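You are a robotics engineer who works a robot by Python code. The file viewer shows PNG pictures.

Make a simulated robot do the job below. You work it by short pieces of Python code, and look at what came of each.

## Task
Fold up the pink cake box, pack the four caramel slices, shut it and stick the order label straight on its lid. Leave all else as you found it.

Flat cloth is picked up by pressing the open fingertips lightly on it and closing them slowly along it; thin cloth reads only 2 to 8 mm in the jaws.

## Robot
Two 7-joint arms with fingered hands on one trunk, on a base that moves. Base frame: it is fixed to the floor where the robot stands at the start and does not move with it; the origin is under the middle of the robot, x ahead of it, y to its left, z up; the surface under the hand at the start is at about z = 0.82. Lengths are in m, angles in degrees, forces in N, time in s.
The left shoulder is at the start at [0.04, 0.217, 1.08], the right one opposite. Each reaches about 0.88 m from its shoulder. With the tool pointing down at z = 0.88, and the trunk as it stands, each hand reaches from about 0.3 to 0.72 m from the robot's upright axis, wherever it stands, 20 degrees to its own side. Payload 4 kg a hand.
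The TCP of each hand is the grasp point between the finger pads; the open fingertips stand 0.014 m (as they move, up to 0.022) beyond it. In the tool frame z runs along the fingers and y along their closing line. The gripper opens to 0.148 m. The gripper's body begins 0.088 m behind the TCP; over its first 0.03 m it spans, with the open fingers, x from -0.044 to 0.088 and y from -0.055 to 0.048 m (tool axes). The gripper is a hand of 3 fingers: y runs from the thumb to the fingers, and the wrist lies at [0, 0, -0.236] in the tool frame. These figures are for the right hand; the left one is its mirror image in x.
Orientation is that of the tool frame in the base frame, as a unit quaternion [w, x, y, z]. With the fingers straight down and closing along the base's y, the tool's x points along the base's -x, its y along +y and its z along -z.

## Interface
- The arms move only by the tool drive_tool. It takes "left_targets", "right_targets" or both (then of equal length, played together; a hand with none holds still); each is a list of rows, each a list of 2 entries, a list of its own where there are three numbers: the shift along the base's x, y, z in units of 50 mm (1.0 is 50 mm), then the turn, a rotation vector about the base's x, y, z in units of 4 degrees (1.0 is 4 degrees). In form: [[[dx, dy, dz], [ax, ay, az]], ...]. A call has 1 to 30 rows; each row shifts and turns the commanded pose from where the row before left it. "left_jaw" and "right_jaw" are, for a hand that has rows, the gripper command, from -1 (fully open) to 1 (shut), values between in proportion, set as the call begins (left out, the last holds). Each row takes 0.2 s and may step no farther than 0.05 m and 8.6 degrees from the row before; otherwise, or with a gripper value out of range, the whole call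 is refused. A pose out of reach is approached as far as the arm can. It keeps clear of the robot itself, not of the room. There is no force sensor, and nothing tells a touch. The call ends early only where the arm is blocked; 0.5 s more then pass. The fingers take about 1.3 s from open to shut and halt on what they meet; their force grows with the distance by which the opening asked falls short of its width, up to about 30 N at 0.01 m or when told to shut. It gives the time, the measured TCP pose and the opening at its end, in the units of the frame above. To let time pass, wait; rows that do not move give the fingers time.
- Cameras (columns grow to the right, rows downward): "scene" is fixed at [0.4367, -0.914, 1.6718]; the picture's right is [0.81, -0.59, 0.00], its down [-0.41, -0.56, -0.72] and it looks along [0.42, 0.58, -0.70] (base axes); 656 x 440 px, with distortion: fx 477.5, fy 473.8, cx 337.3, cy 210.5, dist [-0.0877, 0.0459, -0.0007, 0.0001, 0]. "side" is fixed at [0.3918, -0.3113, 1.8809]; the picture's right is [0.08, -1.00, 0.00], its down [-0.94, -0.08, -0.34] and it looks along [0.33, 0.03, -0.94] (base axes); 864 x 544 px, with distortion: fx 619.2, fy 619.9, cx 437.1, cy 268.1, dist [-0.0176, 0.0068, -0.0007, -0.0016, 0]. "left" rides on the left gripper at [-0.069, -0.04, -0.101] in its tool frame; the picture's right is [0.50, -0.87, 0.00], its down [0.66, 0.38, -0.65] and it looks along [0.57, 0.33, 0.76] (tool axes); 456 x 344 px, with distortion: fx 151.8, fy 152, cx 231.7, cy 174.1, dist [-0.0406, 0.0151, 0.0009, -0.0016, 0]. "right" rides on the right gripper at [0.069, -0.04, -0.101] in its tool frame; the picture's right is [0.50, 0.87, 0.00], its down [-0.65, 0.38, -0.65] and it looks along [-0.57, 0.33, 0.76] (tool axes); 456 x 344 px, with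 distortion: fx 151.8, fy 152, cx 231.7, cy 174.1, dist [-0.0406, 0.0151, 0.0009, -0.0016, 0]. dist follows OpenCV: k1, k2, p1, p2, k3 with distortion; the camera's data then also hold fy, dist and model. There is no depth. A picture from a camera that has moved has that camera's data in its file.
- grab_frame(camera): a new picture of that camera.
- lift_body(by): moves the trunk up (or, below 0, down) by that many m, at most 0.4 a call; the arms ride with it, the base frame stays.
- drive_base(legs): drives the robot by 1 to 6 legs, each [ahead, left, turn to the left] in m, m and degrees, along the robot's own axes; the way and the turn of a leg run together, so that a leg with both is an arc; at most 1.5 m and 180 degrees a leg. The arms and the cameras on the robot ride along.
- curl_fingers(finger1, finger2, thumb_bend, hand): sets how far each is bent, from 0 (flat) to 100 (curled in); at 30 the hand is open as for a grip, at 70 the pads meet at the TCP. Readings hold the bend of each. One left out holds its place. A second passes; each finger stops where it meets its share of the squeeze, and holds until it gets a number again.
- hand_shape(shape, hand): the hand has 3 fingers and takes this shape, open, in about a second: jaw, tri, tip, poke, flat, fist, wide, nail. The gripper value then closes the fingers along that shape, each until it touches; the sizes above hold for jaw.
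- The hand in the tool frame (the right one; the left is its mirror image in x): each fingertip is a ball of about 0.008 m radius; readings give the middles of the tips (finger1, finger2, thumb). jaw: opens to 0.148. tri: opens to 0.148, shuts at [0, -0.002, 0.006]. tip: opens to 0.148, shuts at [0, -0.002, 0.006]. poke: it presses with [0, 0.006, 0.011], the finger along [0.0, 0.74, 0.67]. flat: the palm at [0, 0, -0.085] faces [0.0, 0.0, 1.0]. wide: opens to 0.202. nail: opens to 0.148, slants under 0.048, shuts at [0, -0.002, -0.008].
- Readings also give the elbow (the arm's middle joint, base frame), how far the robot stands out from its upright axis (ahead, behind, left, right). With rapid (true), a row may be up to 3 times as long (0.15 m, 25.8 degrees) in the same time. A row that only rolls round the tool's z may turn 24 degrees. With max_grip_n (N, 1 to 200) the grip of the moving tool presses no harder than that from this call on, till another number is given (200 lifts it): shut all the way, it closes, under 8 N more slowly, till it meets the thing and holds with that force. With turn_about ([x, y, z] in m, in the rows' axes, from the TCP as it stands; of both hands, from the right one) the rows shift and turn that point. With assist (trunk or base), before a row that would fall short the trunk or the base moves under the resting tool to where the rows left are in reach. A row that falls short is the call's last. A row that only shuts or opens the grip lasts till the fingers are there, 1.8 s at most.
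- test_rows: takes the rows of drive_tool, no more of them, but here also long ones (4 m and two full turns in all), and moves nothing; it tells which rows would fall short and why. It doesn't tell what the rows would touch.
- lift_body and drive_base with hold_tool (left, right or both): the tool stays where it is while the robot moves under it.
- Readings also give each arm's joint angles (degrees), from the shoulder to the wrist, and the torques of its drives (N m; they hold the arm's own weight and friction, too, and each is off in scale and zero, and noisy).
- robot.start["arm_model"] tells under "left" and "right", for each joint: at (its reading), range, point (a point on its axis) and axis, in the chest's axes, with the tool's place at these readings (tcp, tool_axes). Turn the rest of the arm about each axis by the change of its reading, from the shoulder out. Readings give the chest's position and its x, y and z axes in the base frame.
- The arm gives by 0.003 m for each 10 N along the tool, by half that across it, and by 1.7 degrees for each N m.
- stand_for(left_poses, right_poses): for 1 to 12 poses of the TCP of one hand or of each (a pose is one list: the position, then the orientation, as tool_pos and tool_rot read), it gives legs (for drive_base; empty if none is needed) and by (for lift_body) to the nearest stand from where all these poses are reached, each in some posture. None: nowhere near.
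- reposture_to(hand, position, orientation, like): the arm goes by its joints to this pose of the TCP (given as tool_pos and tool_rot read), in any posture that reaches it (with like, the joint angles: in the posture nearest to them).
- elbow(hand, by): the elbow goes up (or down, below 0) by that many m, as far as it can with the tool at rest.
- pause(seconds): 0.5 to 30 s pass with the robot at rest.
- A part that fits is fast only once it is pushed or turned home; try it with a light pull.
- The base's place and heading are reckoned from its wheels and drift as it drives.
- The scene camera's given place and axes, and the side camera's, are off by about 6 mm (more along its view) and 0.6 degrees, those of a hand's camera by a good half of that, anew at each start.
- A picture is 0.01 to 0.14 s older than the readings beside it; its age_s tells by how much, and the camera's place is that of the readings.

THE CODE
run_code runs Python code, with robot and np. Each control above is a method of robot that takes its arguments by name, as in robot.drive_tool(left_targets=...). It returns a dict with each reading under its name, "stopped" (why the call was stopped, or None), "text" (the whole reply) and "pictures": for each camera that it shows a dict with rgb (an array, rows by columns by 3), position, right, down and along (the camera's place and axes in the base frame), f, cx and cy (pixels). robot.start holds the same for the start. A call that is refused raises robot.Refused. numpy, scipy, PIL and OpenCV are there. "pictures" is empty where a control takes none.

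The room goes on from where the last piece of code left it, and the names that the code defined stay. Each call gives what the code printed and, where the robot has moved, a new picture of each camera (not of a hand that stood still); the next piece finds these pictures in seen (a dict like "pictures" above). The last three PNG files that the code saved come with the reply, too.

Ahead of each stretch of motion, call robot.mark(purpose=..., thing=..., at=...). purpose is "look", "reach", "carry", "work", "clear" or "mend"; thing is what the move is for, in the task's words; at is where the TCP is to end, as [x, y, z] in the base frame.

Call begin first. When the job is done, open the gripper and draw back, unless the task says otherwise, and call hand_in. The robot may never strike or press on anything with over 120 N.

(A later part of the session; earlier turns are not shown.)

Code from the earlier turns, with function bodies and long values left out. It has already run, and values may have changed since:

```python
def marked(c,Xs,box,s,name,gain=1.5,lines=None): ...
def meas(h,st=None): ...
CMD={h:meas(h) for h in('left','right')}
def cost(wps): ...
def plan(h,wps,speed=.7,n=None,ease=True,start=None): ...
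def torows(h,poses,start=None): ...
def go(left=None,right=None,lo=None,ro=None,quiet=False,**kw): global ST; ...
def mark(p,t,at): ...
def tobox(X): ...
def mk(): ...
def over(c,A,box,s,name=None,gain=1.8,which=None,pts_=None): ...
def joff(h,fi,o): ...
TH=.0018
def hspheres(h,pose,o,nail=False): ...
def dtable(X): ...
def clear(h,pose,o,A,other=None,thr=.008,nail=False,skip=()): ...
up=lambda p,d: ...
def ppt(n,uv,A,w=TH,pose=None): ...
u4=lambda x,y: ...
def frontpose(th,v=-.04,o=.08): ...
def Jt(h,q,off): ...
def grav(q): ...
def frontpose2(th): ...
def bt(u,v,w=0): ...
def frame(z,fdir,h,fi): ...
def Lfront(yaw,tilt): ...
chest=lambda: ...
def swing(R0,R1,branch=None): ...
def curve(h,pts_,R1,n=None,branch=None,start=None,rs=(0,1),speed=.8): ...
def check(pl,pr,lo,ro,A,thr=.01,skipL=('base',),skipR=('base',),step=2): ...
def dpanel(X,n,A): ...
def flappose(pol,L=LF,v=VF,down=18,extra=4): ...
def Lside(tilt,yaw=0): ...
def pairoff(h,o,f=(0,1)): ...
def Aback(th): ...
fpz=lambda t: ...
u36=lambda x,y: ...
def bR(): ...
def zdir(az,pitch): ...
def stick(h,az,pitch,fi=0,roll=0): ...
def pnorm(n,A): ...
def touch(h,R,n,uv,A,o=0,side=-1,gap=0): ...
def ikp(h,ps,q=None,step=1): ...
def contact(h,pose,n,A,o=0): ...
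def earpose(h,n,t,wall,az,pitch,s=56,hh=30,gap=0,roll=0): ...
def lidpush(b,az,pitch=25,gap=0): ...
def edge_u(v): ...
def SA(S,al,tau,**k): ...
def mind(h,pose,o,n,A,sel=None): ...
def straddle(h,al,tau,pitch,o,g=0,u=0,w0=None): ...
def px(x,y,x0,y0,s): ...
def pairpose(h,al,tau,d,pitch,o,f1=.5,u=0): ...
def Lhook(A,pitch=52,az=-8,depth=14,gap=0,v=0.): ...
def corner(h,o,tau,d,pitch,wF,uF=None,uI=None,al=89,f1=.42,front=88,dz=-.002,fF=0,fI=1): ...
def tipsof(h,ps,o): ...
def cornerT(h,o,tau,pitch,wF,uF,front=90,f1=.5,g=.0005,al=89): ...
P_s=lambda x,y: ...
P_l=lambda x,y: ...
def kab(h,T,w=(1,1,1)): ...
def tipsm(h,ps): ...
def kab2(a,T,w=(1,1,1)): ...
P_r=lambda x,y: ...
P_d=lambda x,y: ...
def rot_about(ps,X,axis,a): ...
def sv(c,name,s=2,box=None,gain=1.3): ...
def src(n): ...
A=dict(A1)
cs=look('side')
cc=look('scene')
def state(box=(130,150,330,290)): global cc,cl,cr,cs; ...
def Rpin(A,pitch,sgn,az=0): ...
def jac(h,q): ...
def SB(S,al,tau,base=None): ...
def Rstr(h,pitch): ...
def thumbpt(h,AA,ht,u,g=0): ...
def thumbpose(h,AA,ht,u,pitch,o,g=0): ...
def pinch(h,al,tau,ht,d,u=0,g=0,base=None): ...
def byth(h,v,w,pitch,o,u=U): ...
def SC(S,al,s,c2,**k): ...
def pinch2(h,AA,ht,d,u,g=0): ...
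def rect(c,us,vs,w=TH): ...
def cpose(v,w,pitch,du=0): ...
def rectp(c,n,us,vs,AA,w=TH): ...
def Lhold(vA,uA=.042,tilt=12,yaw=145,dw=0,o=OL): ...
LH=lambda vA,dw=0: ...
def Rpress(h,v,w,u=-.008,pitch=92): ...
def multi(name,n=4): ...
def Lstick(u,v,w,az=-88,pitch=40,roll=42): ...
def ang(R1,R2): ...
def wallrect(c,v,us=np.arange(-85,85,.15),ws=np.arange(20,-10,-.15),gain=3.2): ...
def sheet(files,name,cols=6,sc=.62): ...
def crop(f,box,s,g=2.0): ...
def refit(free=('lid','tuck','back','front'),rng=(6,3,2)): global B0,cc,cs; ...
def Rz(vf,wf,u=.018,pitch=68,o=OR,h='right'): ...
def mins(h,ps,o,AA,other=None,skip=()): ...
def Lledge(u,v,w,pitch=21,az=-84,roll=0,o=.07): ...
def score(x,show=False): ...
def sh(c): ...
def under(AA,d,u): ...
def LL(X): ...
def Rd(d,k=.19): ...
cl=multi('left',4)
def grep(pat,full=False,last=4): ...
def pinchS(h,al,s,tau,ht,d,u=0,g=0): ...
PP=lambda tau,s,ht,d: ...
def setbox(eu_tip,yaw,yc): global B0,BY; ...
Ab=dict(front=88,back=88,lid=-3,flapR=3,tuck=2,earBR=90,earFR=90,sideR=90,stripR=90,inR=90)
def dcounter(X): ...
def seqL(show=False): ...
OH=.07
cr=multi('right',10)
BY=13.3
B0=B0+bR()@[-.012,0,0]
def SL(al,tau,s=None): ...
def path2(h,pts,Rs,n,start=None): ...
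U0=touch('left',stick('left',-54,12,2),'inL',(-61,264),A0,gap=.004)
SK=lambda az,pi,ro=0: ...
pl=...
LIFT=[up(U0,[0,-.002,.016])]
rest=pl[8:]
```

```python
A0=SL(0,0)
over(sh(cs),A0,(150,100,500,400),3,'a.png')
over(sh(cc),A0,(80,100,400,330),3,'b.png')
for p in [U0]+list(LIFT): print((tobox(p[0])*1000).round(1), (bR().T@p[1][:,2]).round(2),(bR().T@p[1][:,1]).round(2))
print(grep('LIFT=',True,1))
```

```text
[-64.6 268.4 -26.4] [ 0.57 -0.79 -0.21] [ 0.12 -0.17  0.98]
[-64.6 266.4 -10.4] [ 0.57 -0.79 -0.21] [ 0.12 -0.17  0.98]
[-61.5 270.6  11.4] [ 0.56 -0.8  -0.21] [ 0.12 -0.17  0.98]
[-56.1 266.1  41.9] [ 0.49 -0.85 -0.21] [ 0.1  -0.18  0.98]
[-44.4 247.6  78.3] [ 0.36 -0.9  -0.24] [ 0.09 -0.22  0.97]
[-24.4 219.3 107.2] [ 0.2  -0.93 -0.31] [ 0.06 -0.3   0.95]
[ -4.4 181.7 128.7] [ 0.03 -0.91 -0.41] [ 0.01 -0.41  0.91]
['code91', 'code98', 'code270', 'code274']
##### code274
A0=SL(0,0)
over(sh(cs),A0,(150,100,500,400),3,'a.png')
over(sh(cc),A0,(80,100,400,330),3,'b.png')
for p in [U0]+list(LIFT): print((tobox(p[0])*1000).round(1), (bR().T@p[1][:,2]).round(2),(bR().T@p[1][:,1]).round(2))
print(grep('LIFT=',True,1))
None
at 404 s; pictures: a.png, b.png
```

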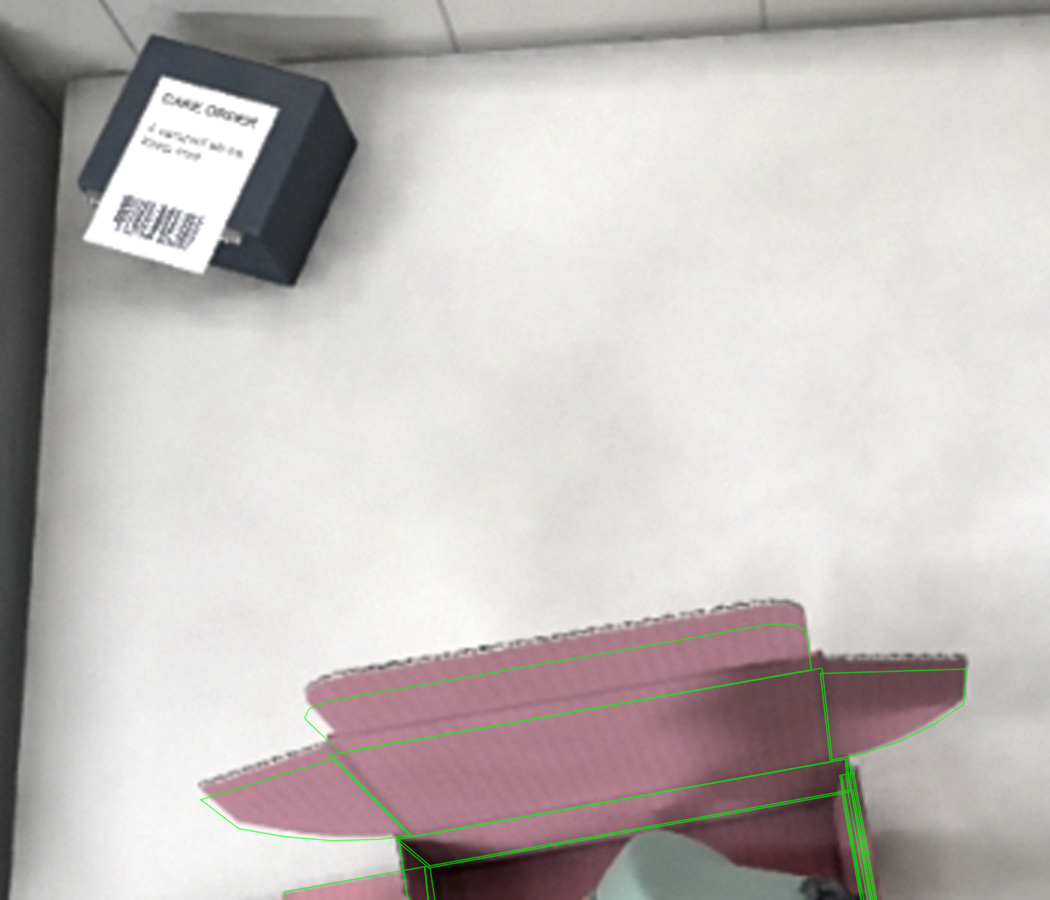

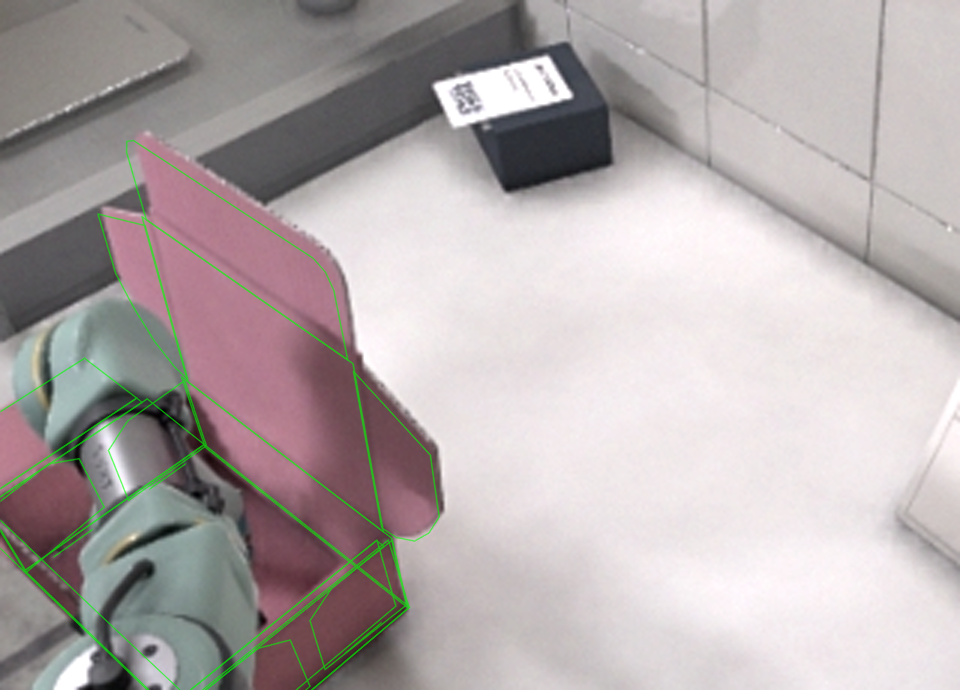

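```python
over(sh(cs),A0,(150,280,500,544),3,'a.png')
over(sh(cc),A0,(0,120,300,400),3,'b.png')
print(grep('inL',True,3))
```

```text
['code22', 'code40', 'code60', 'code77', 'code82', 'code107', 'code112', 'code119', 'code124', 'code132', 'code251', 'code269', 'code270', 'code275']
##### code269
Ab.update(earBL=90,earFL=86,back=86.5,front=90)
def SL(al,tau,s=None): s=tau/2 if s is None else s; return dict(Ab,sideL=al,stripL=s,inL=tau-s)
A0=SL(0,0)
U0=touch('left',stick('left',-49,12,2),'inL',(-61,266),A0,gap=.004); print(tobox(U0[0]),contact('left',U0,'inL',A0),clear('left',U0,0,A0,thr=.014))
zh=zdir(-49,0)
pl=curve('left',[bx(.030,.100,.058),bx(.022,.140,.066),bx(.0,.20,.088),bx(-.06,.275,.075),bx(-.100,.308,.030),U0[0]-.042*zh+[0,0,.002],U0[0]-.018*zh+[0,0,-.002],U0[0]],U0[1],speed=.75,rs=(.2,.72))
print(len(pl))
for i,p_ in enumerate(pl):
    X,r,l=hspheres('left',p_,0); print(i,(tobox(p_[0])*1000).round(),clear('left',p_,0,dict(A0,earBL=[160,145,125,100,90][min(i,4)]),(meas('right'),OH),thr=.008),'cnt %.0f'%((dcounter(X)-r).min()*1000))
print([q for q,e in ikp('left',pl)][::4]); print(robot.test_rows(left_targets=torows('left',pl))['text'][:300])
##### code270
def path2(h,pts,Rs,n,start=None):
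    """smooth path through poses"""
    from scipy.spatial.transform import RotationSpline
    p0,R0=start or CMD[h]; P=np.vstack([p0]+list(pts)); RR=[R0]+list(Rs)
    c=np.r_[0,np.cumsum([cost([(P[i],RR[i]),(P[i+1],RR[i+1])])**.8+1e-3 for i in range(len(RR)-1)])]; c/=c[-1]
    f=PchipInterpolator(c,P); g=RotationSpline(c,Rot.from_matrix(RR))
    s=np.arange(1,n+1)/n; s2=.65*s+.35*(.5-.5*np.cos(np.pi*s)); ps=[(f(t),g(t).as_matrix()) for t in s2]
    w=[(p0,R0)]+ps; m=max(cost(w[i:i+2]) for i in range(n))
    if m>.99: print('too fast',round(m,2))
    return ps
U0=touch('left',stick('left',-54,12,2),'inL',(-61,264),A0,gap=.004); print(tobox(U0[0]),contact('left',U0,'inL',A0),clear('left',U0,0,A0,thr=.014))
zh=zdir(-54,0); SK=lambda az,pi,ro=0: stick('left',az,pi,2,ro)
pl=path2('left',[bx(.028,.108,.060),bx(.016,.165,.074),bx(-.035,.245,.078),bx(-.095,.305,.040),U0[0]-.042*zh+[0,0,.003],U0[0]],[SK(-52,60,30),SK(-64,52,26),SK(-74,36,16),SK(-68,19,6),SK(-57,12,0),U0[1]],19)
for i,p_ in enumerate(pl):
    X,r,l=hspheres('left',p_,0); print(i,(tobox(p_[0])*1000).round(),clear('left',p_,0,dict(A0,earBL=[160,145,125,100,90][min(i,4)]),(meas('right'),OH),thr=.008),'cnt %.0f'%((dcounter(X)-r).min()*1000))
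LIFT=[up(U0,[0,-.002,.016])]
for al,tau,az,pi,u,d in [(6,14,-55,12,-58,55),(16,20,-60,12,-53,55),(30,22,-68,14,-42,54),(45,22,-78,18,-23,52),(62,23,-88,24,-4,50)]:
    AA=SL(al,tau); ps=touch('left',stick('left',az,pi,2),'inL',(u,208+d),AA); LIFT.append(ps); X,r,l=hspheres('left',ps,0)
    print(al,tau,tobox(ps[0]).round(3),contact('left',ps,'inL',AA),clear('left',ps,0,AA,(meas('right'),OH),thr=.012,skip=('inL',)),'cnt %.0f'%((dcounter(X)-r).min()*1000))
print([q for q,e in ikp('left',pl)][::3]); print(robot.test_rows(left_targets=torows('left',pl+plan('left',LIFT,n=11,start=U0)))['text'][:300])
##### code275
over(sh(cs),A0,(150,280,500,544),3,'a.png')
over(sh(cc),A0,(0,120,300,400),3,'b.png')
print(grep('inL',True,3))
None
at 404 s; pictures: a.png, b.png
```

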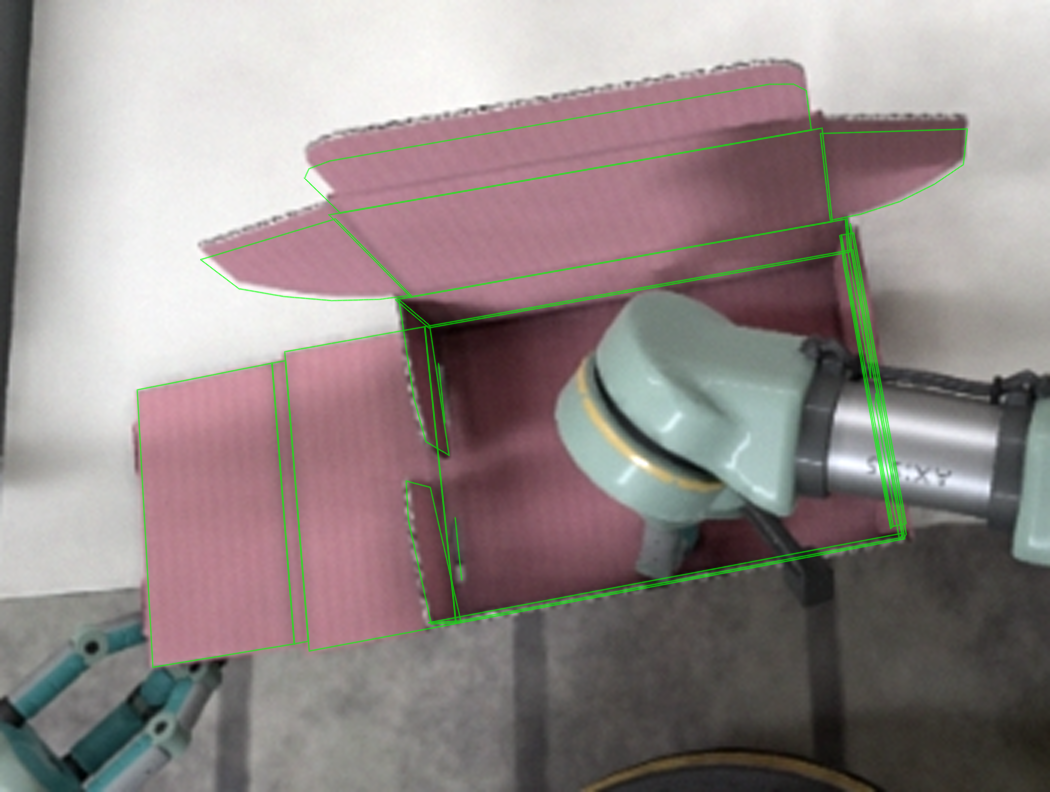

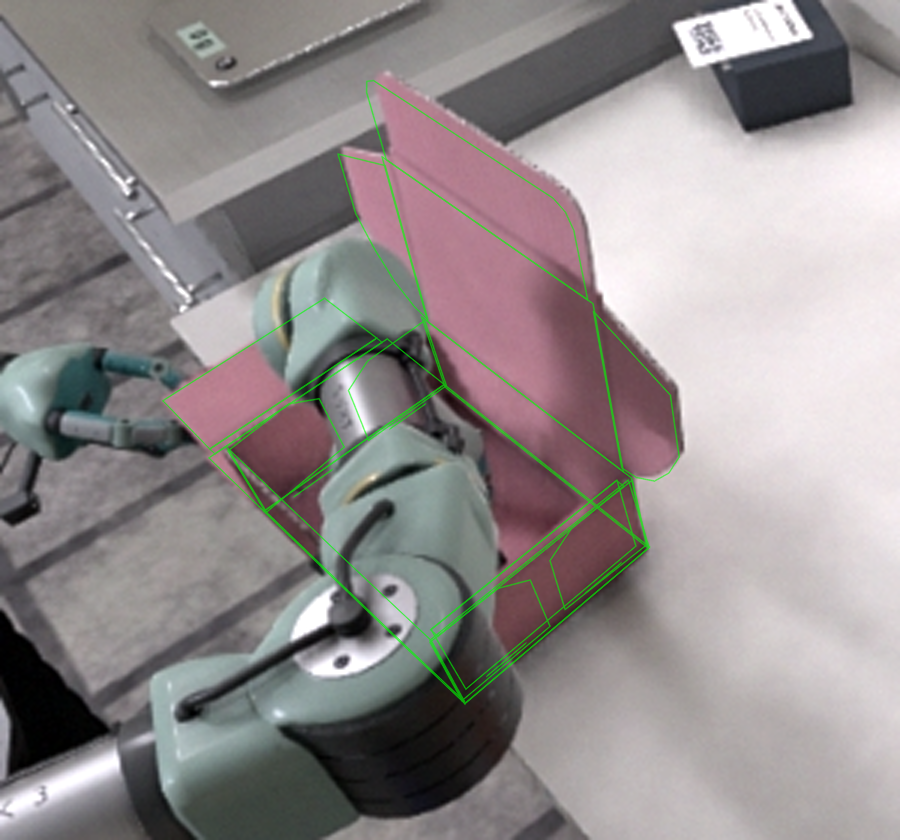

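```python
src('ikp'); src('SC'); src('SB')
seq=list(LIFT)
for al,tau,pi,d in [(75,17,27,36),(88,20,32,33),(90,35,38,32)]:
    AA=SL(al,tau); ps=touch('left',Rstr('left',pi),'inL',(0,208+d),AA,o=.07); seq.append(ps)
    print(al,tau,(tobox(ps[0])*1000).round(),contact('left',ps,'inL',AA) if False else '',clear('left',ps,.07,AA,(meas('right'),OH),thr=.012))
for tau,ht,d in [(60,47,50),(95,45,56),(125,43,56),(160,33,57)]:
    ps,o,pitch,AA=pinchS('left',90,tau/2,tau,ht,d); AA=dict(Ab,**{k:AA[k] for k in('sideL','stripL','inL')}); seq.append(ps)
    print(tau,(tobox(ps[0])*1000).round(),round(o,3),round(pitch),clear('left',ps,o,AA,(meas('right'),OH),thr=.012))
pl=plan('left',seq,speed=.9,ease=False); print(len(pl))
print([q for q,e in ikp('left',pl)][::2])
print(robot.test_rows(left_targets=torows('left',seq))['text'][:600])
```

```text
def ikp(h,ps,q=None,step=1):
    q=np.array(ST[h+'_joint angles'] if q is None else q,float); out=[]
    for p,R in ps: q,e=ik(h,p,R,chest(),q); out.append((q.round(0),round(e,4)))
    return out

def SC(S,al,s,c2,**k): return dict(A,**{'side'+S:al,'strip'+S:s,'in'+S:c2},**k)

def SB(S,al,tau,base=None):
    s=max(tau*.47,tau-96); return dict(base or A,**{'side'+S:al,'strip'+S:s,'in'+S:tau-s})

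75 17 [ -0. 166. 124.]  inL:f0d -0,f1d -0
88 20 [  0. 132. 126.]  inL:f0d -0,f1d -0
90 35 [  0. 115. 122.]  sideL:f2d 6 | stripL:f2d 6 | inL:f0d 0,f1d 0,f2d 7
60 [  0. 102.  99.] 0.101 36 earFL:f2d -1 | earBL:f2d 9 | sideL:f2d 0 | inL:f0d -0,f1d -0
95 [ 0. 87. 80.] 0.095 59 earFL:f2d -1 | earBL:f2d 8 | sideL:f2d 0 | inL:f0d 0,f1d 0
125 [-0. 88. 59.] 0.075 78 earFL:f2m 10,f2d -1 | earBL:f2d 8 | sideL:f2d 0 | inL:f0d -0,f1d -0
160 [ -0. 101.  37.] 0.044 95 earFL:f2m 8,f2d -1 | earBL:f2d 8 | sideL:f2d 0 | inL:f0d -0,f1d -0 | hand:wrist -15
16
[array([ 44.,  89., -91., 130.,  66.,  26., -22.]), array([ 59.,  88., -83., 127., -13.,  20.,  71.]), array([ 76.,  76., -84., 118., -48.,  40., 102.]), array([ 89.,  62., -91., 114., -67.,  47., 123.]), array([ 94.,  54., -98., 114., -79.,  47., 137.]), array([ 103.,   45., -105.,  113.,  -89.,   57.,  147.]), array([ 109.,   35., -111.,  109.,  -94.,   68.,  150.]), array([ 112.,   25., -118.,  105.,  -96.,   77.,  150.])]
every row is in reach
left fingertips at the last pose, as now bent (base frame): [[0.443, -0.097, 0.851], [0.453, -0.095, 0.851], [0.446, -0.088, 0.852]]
at 404 s; pictures: scene, side
```

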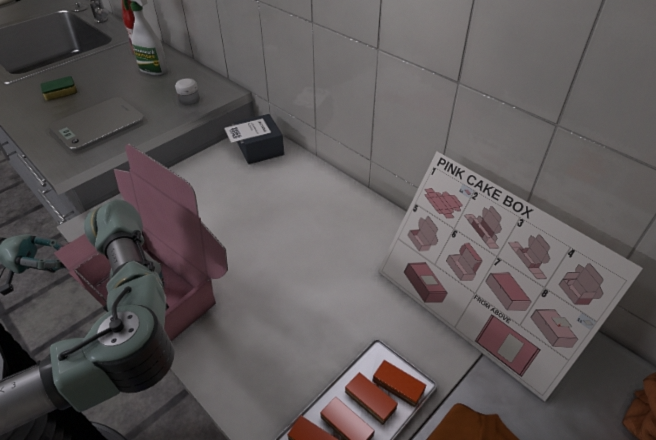

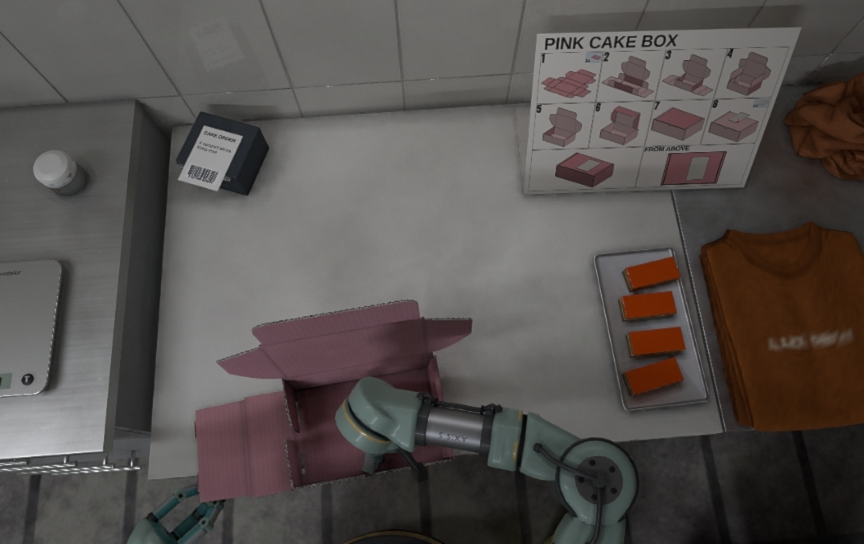

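```python
pl=plan('left',LIFT,speed=.5); print(len(pl))
mark('work','left side wall of the cake box',LIFT[-1][0])
go(pl)
state()
AA=SL(62,23)
over(sh(cs),AA,(150,280,500,544),3,'a.png')
over(sh(cc),AA,(0,120,300,400),3,'b.png')
```

```text
10
left pos [ 0.4219 -0.0165  0.9481] err [ 1.7 -2.4  0.4] ang 0.5 open 0.0 bend [71.0, 71.0, 70.0] q [81.3, 71.9, -86.0, 114.9, -52.1, 45.8, 105.6] 
   tips [[-0.006, 0.004, 0.0063], [0.0039, 0.0047, 0.006], [0.0002, -0.0035, 0.0058]] tq [10.29, 1.97, 6.63, 1.86, 0.79, -0.28, -0.07]
L [[-9.1, 171.3, 130.2], [0.8, 171.7, 130.9], [-3.0, 175.1, 123.5]] [71.0, 71.0, 70.0]
R [[-55.4, -7.5, 13.1], [18.7, -9.4, 13.4], [-19.9, -73.5, 13.1]] [51.0, 51.0, 51.0]
at 407 s; pictures: scene, left, side, a.png, b.png
```

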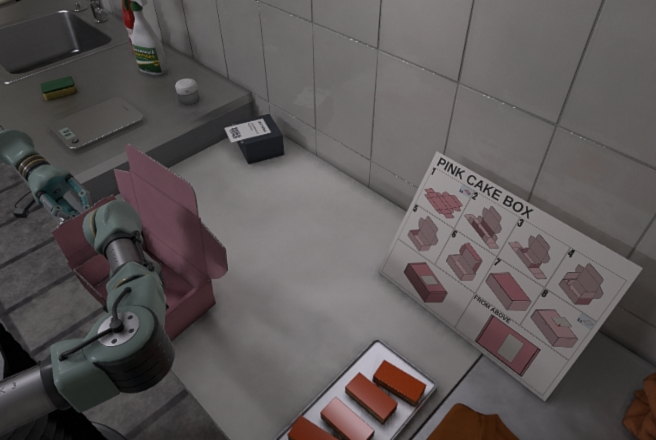

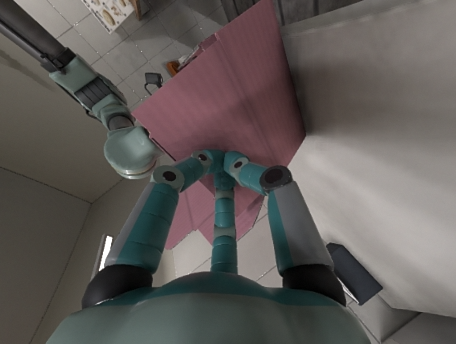

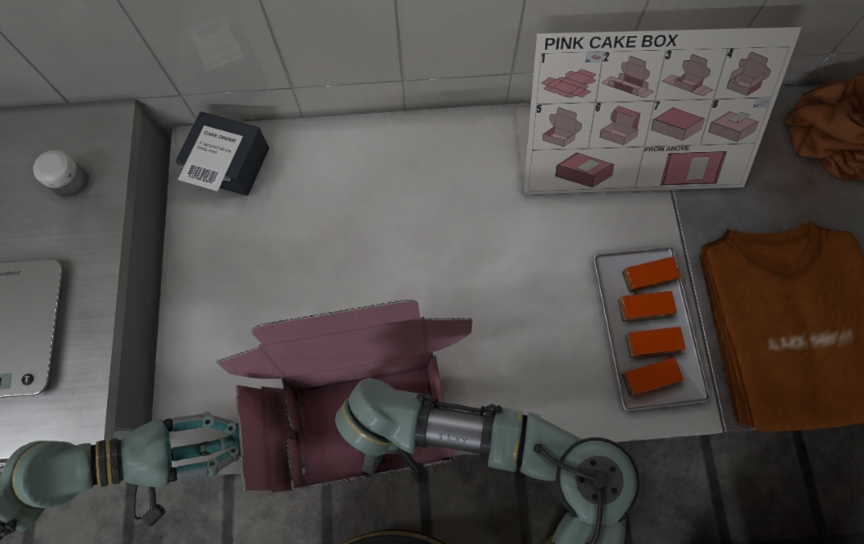

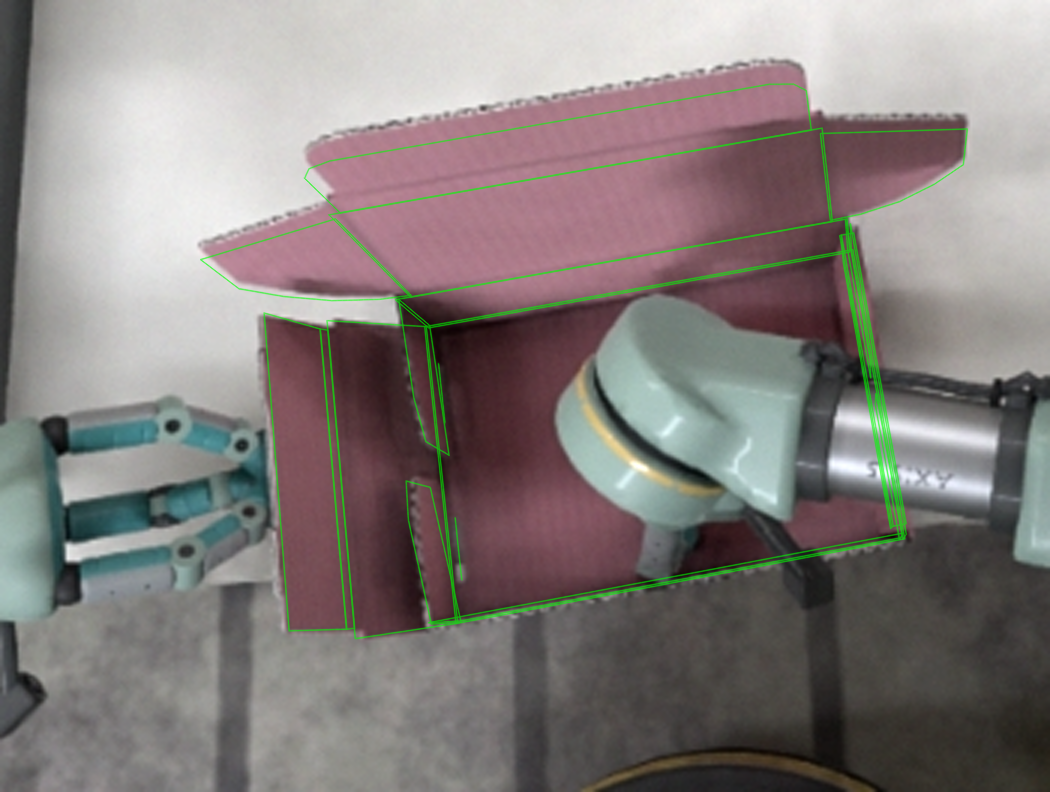

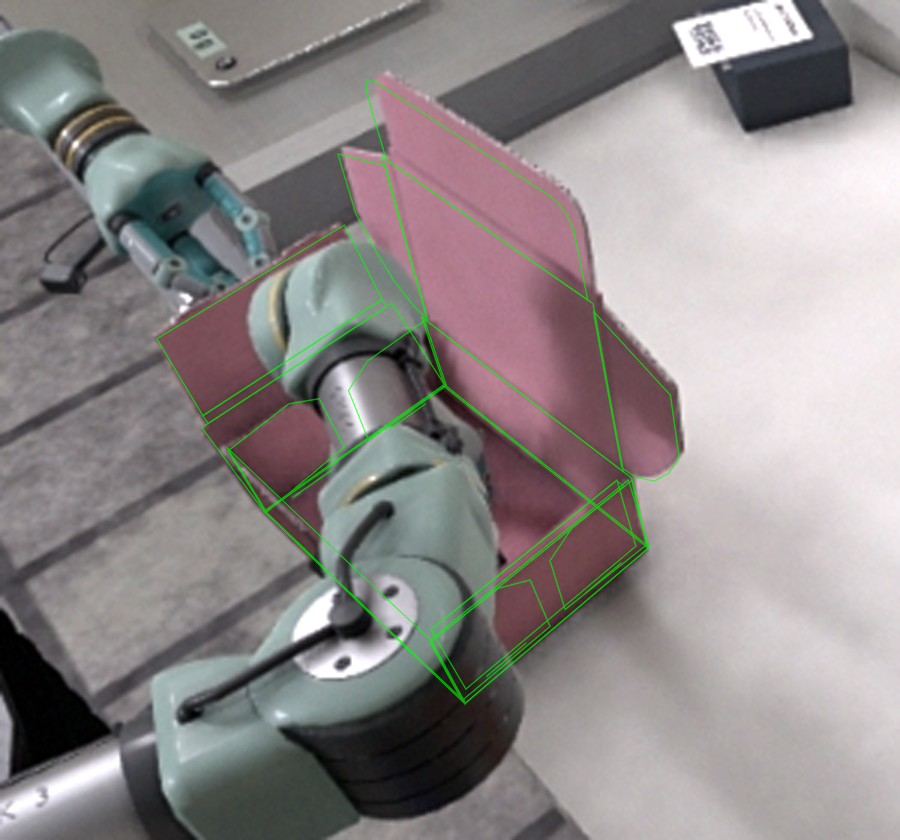

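```python
A.update(Ab); A.update(earFL=88,earBL=92); Ab.update(earFL=88,earBL=92)
seq=[]
for al,tau,pi,d in [(68,22,25,53),(78,23,27,51),(88,26,30,50),(90,42,33,50)]:
    AA=SL(al,tau); ps=touch('left',Rstr('left',pi),'inL',(0,208+d),AA,o=.10); seq.append(ps)
    print(al,tau,(tobox(ps[0])*1000).round(),(tobox(ps[0]+ps[1]@joff('left',2,.1))*1000).round(),clear('left',ps,.10,AA,(meas('right'),OH),thr=.025))
for tau,ht,d in [(60,47,50),(78,46,53),(95,45,56),(125,43,56)]:
    ps,o,pitch,AA=pinchS('left',90,tau/2,tau,ht,d,0,-.001)
    print(tau,(tobox(ps[0])*1000).round(),round(o,3),round(pitch),clear('left',ps,o,AA,(meas('right'),OH),thr=.02))
    Xp=ppt('inL',[(0,283),(-75,283),(75,283)],AA,0); X,r,l=hspheres('right',meas('right'),OH); print('   in edge',(tobox(Xp[0])*1000).round(),'to right hand',round((dpanel(X,'inL',AA)-r).min()*1000))
print(grep('pinchS',True,4))
```

```text
68 22 [ -0. 179. 137.] [ -0. 198.  81.] inL:f0m 18,f0d -0,f1m 18,f1d -0 | flapL:f1m 22
78 23 [ -0. 150. 141.] [ -0. 171.  87.] sideL:f2d 25 | stripL:f2d 23 | inL:f0m 19,f0d -0,f1m 19,f1d -0,f2d 23 | flapL:f1m 22
88 26 [  0. 119. 140.] [  0. 142.  87.] lid:f1m 22 | earFL:f2d 24 | sideL:f2d 10 | stripL:f2d 10 | inL:f0m 19,f0d 0,f1m 19,f1d 0,f2d 10 | flapL:f1m 22
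90 42 [ -0. 102. 137.] [ -0. 128.  85.] lid:f1m 22 | earFL:f2d 17 | earBL:f2d 18 | sideL:f2m 19,f2d -1 | stripL:f2m 19,f2d -1 | inL:f0d 10,f1d 10,f2m 21,f2d 0 | flapL:f1m 25
60 [  0. 101.  99.] 0.101 36 lid:f1m 18 | earFL:f2d 1 | earBL:f2d 7 | sideL:f2d -1 | inL:f0m 18,f0d -1,f1m 18,f1d -1
   in edge [  0.  54. 124.] to right hand 47
78 [ 0. 92. 90.] 0.099 48 lid:f1m 18 | earFL:f2m 20,f2d 1 | earBL:f2d 7 | sideL:f2m 20,f2d -1 | inL:f0m 18,f0d -0,f1m 18,f1d -0
   in edge [  0.  44. 102.] to right hand 38
95 [ 0. 86. 80.] 0.095 59 lid:f1m 18 | earFL:f2m 19,f2d 1 | earBL:f2d 7 | sideL:f2m 18,f2d -1 | inL:f0m 18,f0d 0,f1m 18,f1d 0
   in edge [-0. 42. 79.] to right hand 31
125 [-0. 87. 59.] 0.075 78 front:f0m 19 | earFL:f2m 15,f2d 1 | earBL:f2d 7 | sideL:f2m 15,f2d -1 | inL:f0m 17,f0d 1,f1m 17,f1d 1
   in edge [ 0. 53. 41.] to right hand 44
['code239', 'code241', 'code273', 'code276', 'code278']
##### code241
gb=-.0012
PP=lambda tau,s,ht,d: pinchS('right',90,s,tau,ht,d,7,gb)
ps,o,pi,AA=PP(125,82,43,56); print(o,pi)
pb=plan('right',[PP(105,76,45,56)[0],ps],n=8,ease=False)
mark('work','pink cake box (roll the right inner wall over)',ps[0])
go(plan('left',[up(CMD['left'],[-.0025,0,0])],n=3),pb+[ps],ro=o)
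A.update(AA); refit(); state(); cr=multi('right',4)
over(cr,A,(100,0,380,260),3.5,'c.png',2.0); over(sh(cs),A,(200,230,540,500),3,'b.png',1.5); marked(cl,None,(130,130,240,240),8,'a.png',2.2);
##### code273
state()
for n in ['go','plan','pinchS','thumbpose','touch','SL','check','clear','state','refit','sh','over','pinch','pinch2','thumbpt','straddle','Rstr','Rpin']:
    try:
        src(n)
    except Exception as e: print(n,e)
print(len(LIFT)); print(Ab)
##### code276
src('ikp'); src('SC'); src('SB')
seq=list(LIFT)
for al,tau,pi,d in [(75,17,27,36),(88,20,32,33),(90,35,38,32)]:
    AA=SL(al,tau); ps=touch('left',Rstr('left',pi),'inL',(0,208+d),AA,o=.07); seq.append(ps)
    print(al,tau,(tobox(ps[0])*1000).round(),contact('left',ps,'inL',AA) if False else '',clear('left',ps,.07,AA,(meas('right'),OH),thr=.012))
for tau,ht,d in [(60,47,50),(95,45,56),(125,43,56),(160,33,57)]:
    ps,o,pitch,AA=pinchS('left',90,tau/2,tau,ht,d); AA=dict(Ab,**{k:AA[k] for k in('sideL','stripL','inL')}); seq.append(ps)
    print(tau,(tobox(ps[0])*1000).round(),round(o,3),round(pitch),clear('left',ps,o,AA,(meas('right'),OH),thr=.012))
pl=plan('left',seq,speed=.9,ease=False); print(len(pl))
print([q for q,e in ikp('left',pl)][::2])
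print(robot.test_rows(left_targets=torows('left',seq))['text'][:600])
##### code278
A.update(Ab); A.update(earFL=88,earBL=92); Ab.update(earFL=88,earBL=92)
seq=[]
for al,tau,pi,d in [(68,22,25,53),(78,23,27,51),(88,26,30,50),(90,42,33,50)]:
    AA=SL(al,tau); ps=touch('left',Rstr('left',pi),'inL',(0,208+d),AA,o=.10); seq.append(ps)
    print(al,tau,(tobox(ps[0])*1000).round(),(tobox(ps[0]+ps[1]@joff('left',2,.1))*1000).round(),clear('left',ps,.10,AA,(meas('right'),OH),thr=.025))
for tau,ht,d in [(60,47,50),(78,46,53),(95,45,56),(125,43,56)]:
    ps,o,pitch,AA=pinchS('left',90,tau/2,tau,ht,d,0,-.001)
    print(tau,(tobox(ps[0])*1000).round(),round(o,3),round(pitch),clear('left',ps,o,AA,(meas('right'),OH),thr=.02))
    Xp=ppt('inL',[(0,283),(-75,283),(75,283)],AA,0); X,r,l=hspheres('right',meas('right'),OH); print('   in edge',(tobox(Xp[0])*1000).round(),'to right hand',round((dpanel(X,'inL',AA)-r).min()*1000))
print(grep('pinchS',True,4))
None
at 407 s; pictures: none, as the robot has not moved
```

```python
def fpose(h,AA,d,pitch,o,u=0,g=0):
    S=h[0].upper(); sg=-1 if S=='R' else 1; R=Rstr(h,pitch)
    F=ppt('in'+S,[(u,sg*(208+d))],AA,TH/2)-pnorm('in'+S,AA)*(.0092+g)
    return (F-R@((joff(h,0,o)+joff(h,1,o))/2),R)
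print(joff('left',0,0),joff('left',0,.05),joff('left',0,.1),joff('left',2,.1))
seq=[];OS=[]
for al,tau,pi,d,o in [(63,23,24,53,.0),(65,23,24,53,.015),(68,23,24,53,.04),(72,24,24,52,.065),(76,25,25,52,.09),(81,26,26,52,.10),(86,28,27,51,.10),(89,33,28,51,.10),(90,41,29,50,.10),(90,50,32,50,.10)]:
    AA=SL(al,tau); ps=fpose('left',AA,d,pi,o); seq.append(ps); OS.append(o)
    print(al,tau,(tobox(ps[0])*1000).round(),(tobox(ps[0]+ps[1]@joff('left',2,o))*1000).round(),clear('left',ps,o,AA,(meas('right'),OH),thr=.02))
ps60,o,pitch,AA=pinchS('left',90,30,60,47,50,0,-.001); seq.append(ps60)
print((tobox(CMD['left'][0])*1000).round(),[round(cost([a,b]),2) for a,b in zip([CMD['left']]+seq,seq)])
```

```text
[-0.0069282  0.004      0.006    ] [-0.02857884  0.0165      0.006     ] [-0.05022947  0.029       0.006     ] [ 3.55147572e-18 -5.80000000e-02  6.00000000e-03]
63 23 [ -0. 180. 129.] [ -0. 177. 119.] inL:f0m 8,f0d 0,f1m 8,f1d 0,f2d 6
65 23 [  0. 177. 127.] [  0. 177. 111.] inL:f0m 9,f0d -0,f1m 9,f1d -0,f2d 10
68 23 [  0. 172. 124.] [  0. 178.  96.] inL:f0m 11,f0d 0,f1m 11,f1d 0,f2d 16
72 24 [ -0. 164. 120.] [ -0. 175.  80.] stripL:f2d 19 | inL:f0m 13,f0d -0,f1m 13,f1d 0,f2d 19
76 25 [ -0. 157. 116.] [ -0. 174.  65.] inL:f0m 15,f0d 0,f1m 15,f1d 0
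81 26 [ -0. 145. 115.] [ -0. 165.  60.] inL:f0m 17,f0d -0,f1m 17,f1d -0 | flapL:f1m 20
86 28 [ -0. 132. 114.] [  0. 153.  59.] sideL:f2d 18 | inL:f0m 17,f0d 0,f1m 17,f1d 0 | flapL:f1m 20
89 33 [ -0. 121. 112.] [ -0. 143.  58.] lid:f1m 20 | earFL:f2d 12 | earBL:f2d 18 | sideL:f2d 11 | stripL:f2d 20 | inL:f0m 18,f0d 0,f1m 18,f1d -0 | flapL:f1m 20
90 41 [  0. 113. 108.] [  0. 136.  54.] lid:f1m 19 | earFL:f2d 6 | earBL:f2d 11 | sideL:f2d 4 | stripL:f2d 20 | inL:f0m 19,f0d -0,f1m 19,f1d -0 | flapL:f1m 20
90 50 [ -0. 107. 104.] [ -0. 133.  52.] lid:f1m 19 | earFL:f2d 3 | earBL:f2d 9 | sideL:f2d 1 | inL:f0m 19,f0d 0,f1m 19,f1d 0
[ -4. 182. 129.] [0.23, np.float64(0.07), np.float64(0.11), np.float64(0.18), np.float64(0.17), np.float64(0.23), np.float64(0.26), np.float64(0.23), np.float64(0.18), 0.35, 0.47]
at 407 s; pictures: none, as the robot has not moved
```

```python
mark('work','left side wall of the cake box (stand it upright)',ps60[0])
go(seq[1:]+[ps60],lo=.10,max_grip_n=12)
state(); AA=SL(90,60)
over(sh(cs),AA,(200,300,400,510),5,'a.png')
over(sh(cc),AA,(20,150,220,350),4,'b.png')
over(cr,AA,(0,0,456,344),2.5,'c.png',2.0);
```

```text
left pos [ 0.447  -0.0928  0.9197] err [ 1.4 -1.5  2. ] ang 0.3 open 0.1006 bend [43.0, 43.0, 43.0] q [92.7, 56.8, -97.9, 115.1, -71.7, 41.8, 131.0] 
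   tips [[-0.0493, 0.0296, 0.0061], [0.0511, 0.0282, 0.0062], [-0.0001, -0.0578, 0.006]] tq [12.66, -0.51, 5.91, 1.6, 0.29, -0.7, -0.03]
L [[-48.3, 76.5, 121.2], [52.1, 77.2, 119.9], [0.8, 127.7, 50.3]] [43.0, 43.0, 43.0]
R [[-55.3, -7.5, 13.2], [20.0, -7.3, 13.9], [-19.8, -73.5, 13.1]] [51.0, 51.0, 51.0]
at 410 s; pictures: scene, left, side, a.png, b.png, c.png
```

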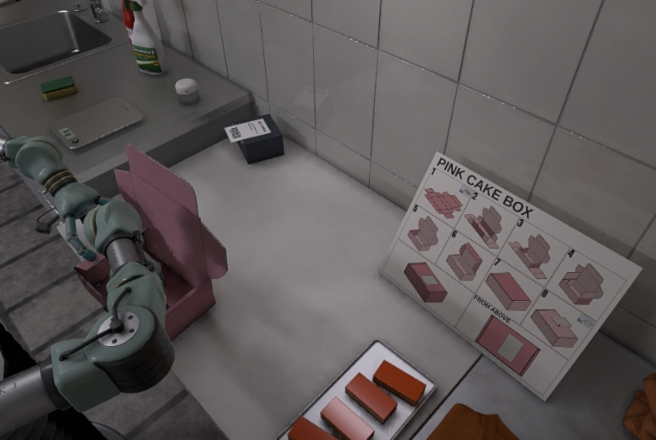

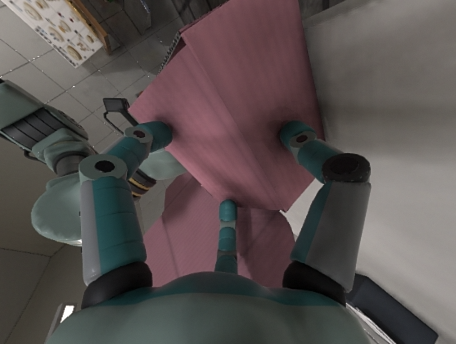

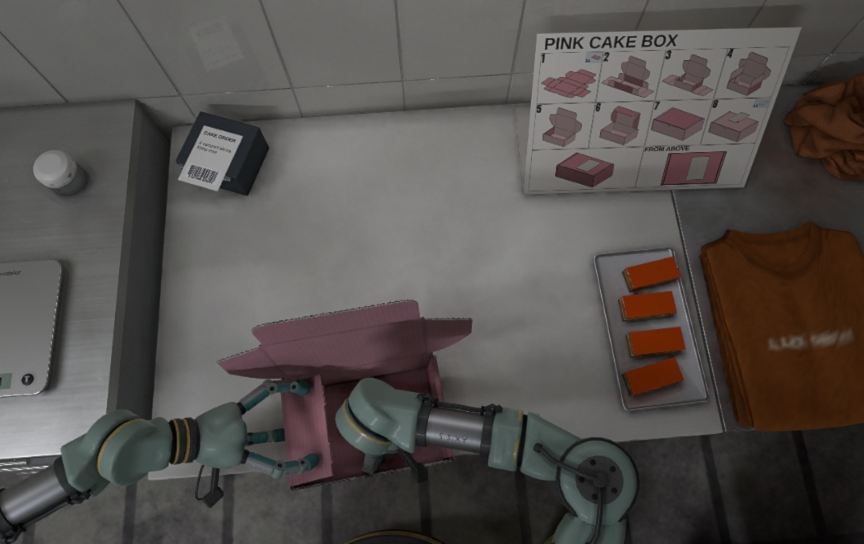

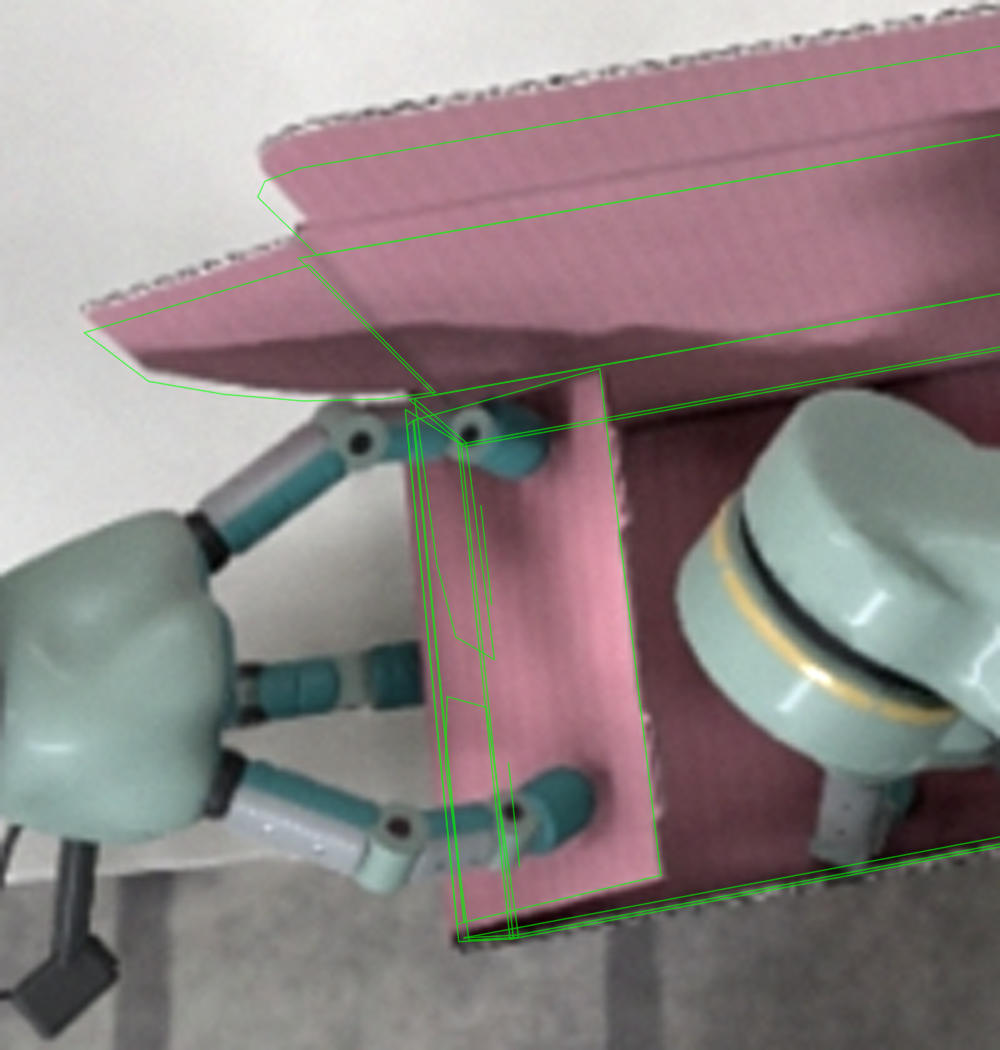

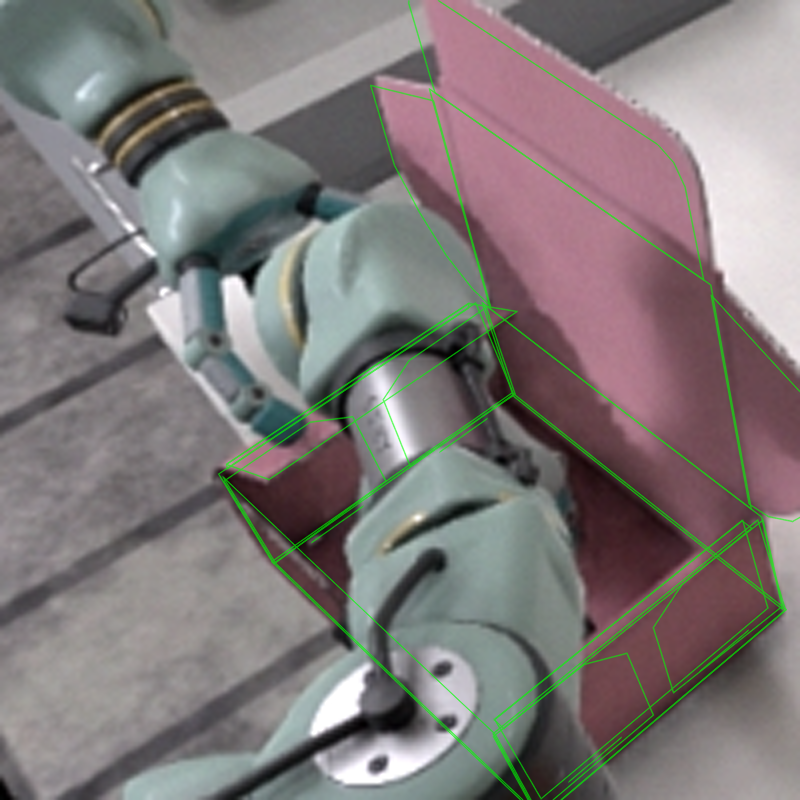

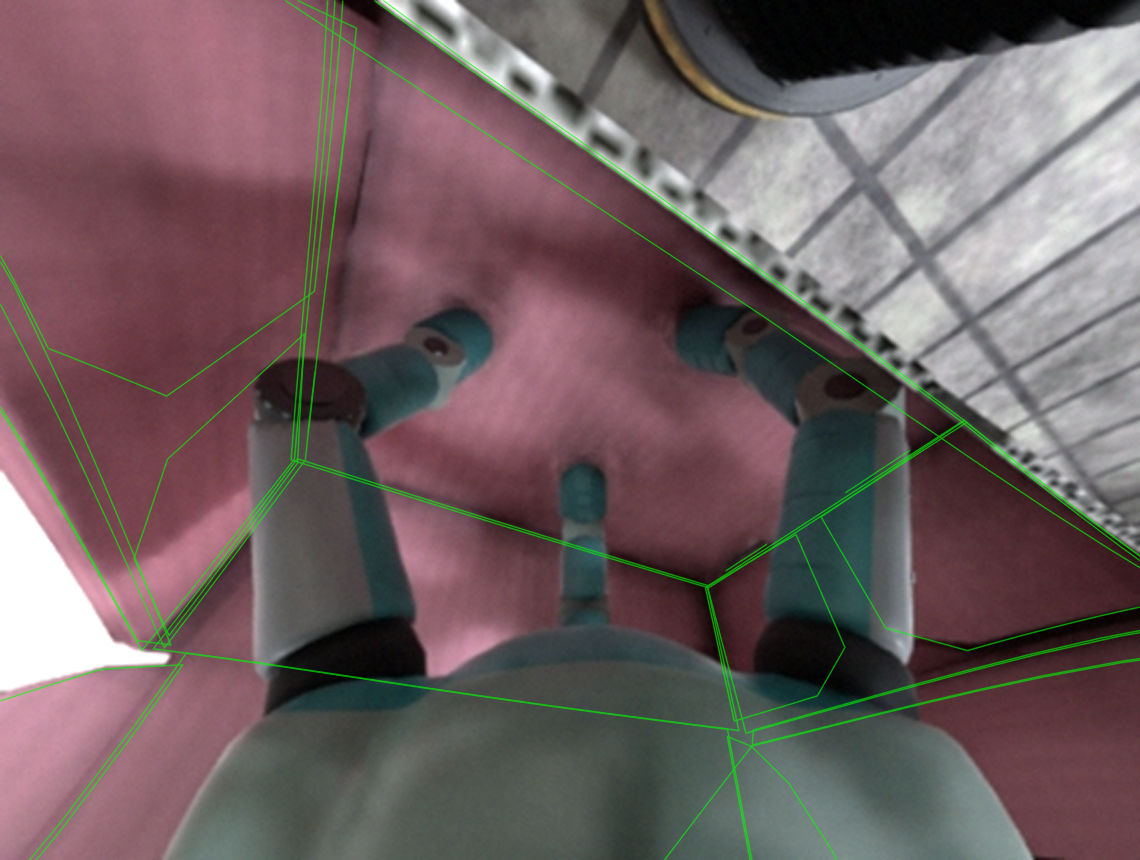

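```python
cr=multi('right',4); cl=multi('left',4)
A.update(AA); A.update(lid=-3,tuck=.5); refit(); print(A,B0,BY)
marked(cr,None,(256,150,456,344),5,'a.png',3.0); over(cr,A,(256,150,456,344),5,'b.png',3.0)
over(cl,A,(100,0,360,260),4,'c.png',2.0);
```

```text
fit 719 rms 0.94 [ 0.4701 -0.1904 14.8679 -4.3802  0.7067 87.3587 89.6984] ('lid', 'tuck', 'back', 'front')
{'front': np.float64(89.6984176296708), 'back': np.float64(87.3586725957498), 'lid': np.float64(-4.3801970426174295), 'flapR': 2, 'tuck': np.float64(0.706697244323951), 'earBR': 90, 'earFR': 90, 'sideR': 90, 'stripR': 90, 'inR': 90, 'earBL': 92, 'flapL': 0, 'earFL': 88, 'sideL': 90, 'stripL': 30.0, 'inL': 30.0} [ 0.47205125 -0.18689983  0.819     ] 14.86793016277235
at 410 s; pictures: a.png, b.png, c.png
```

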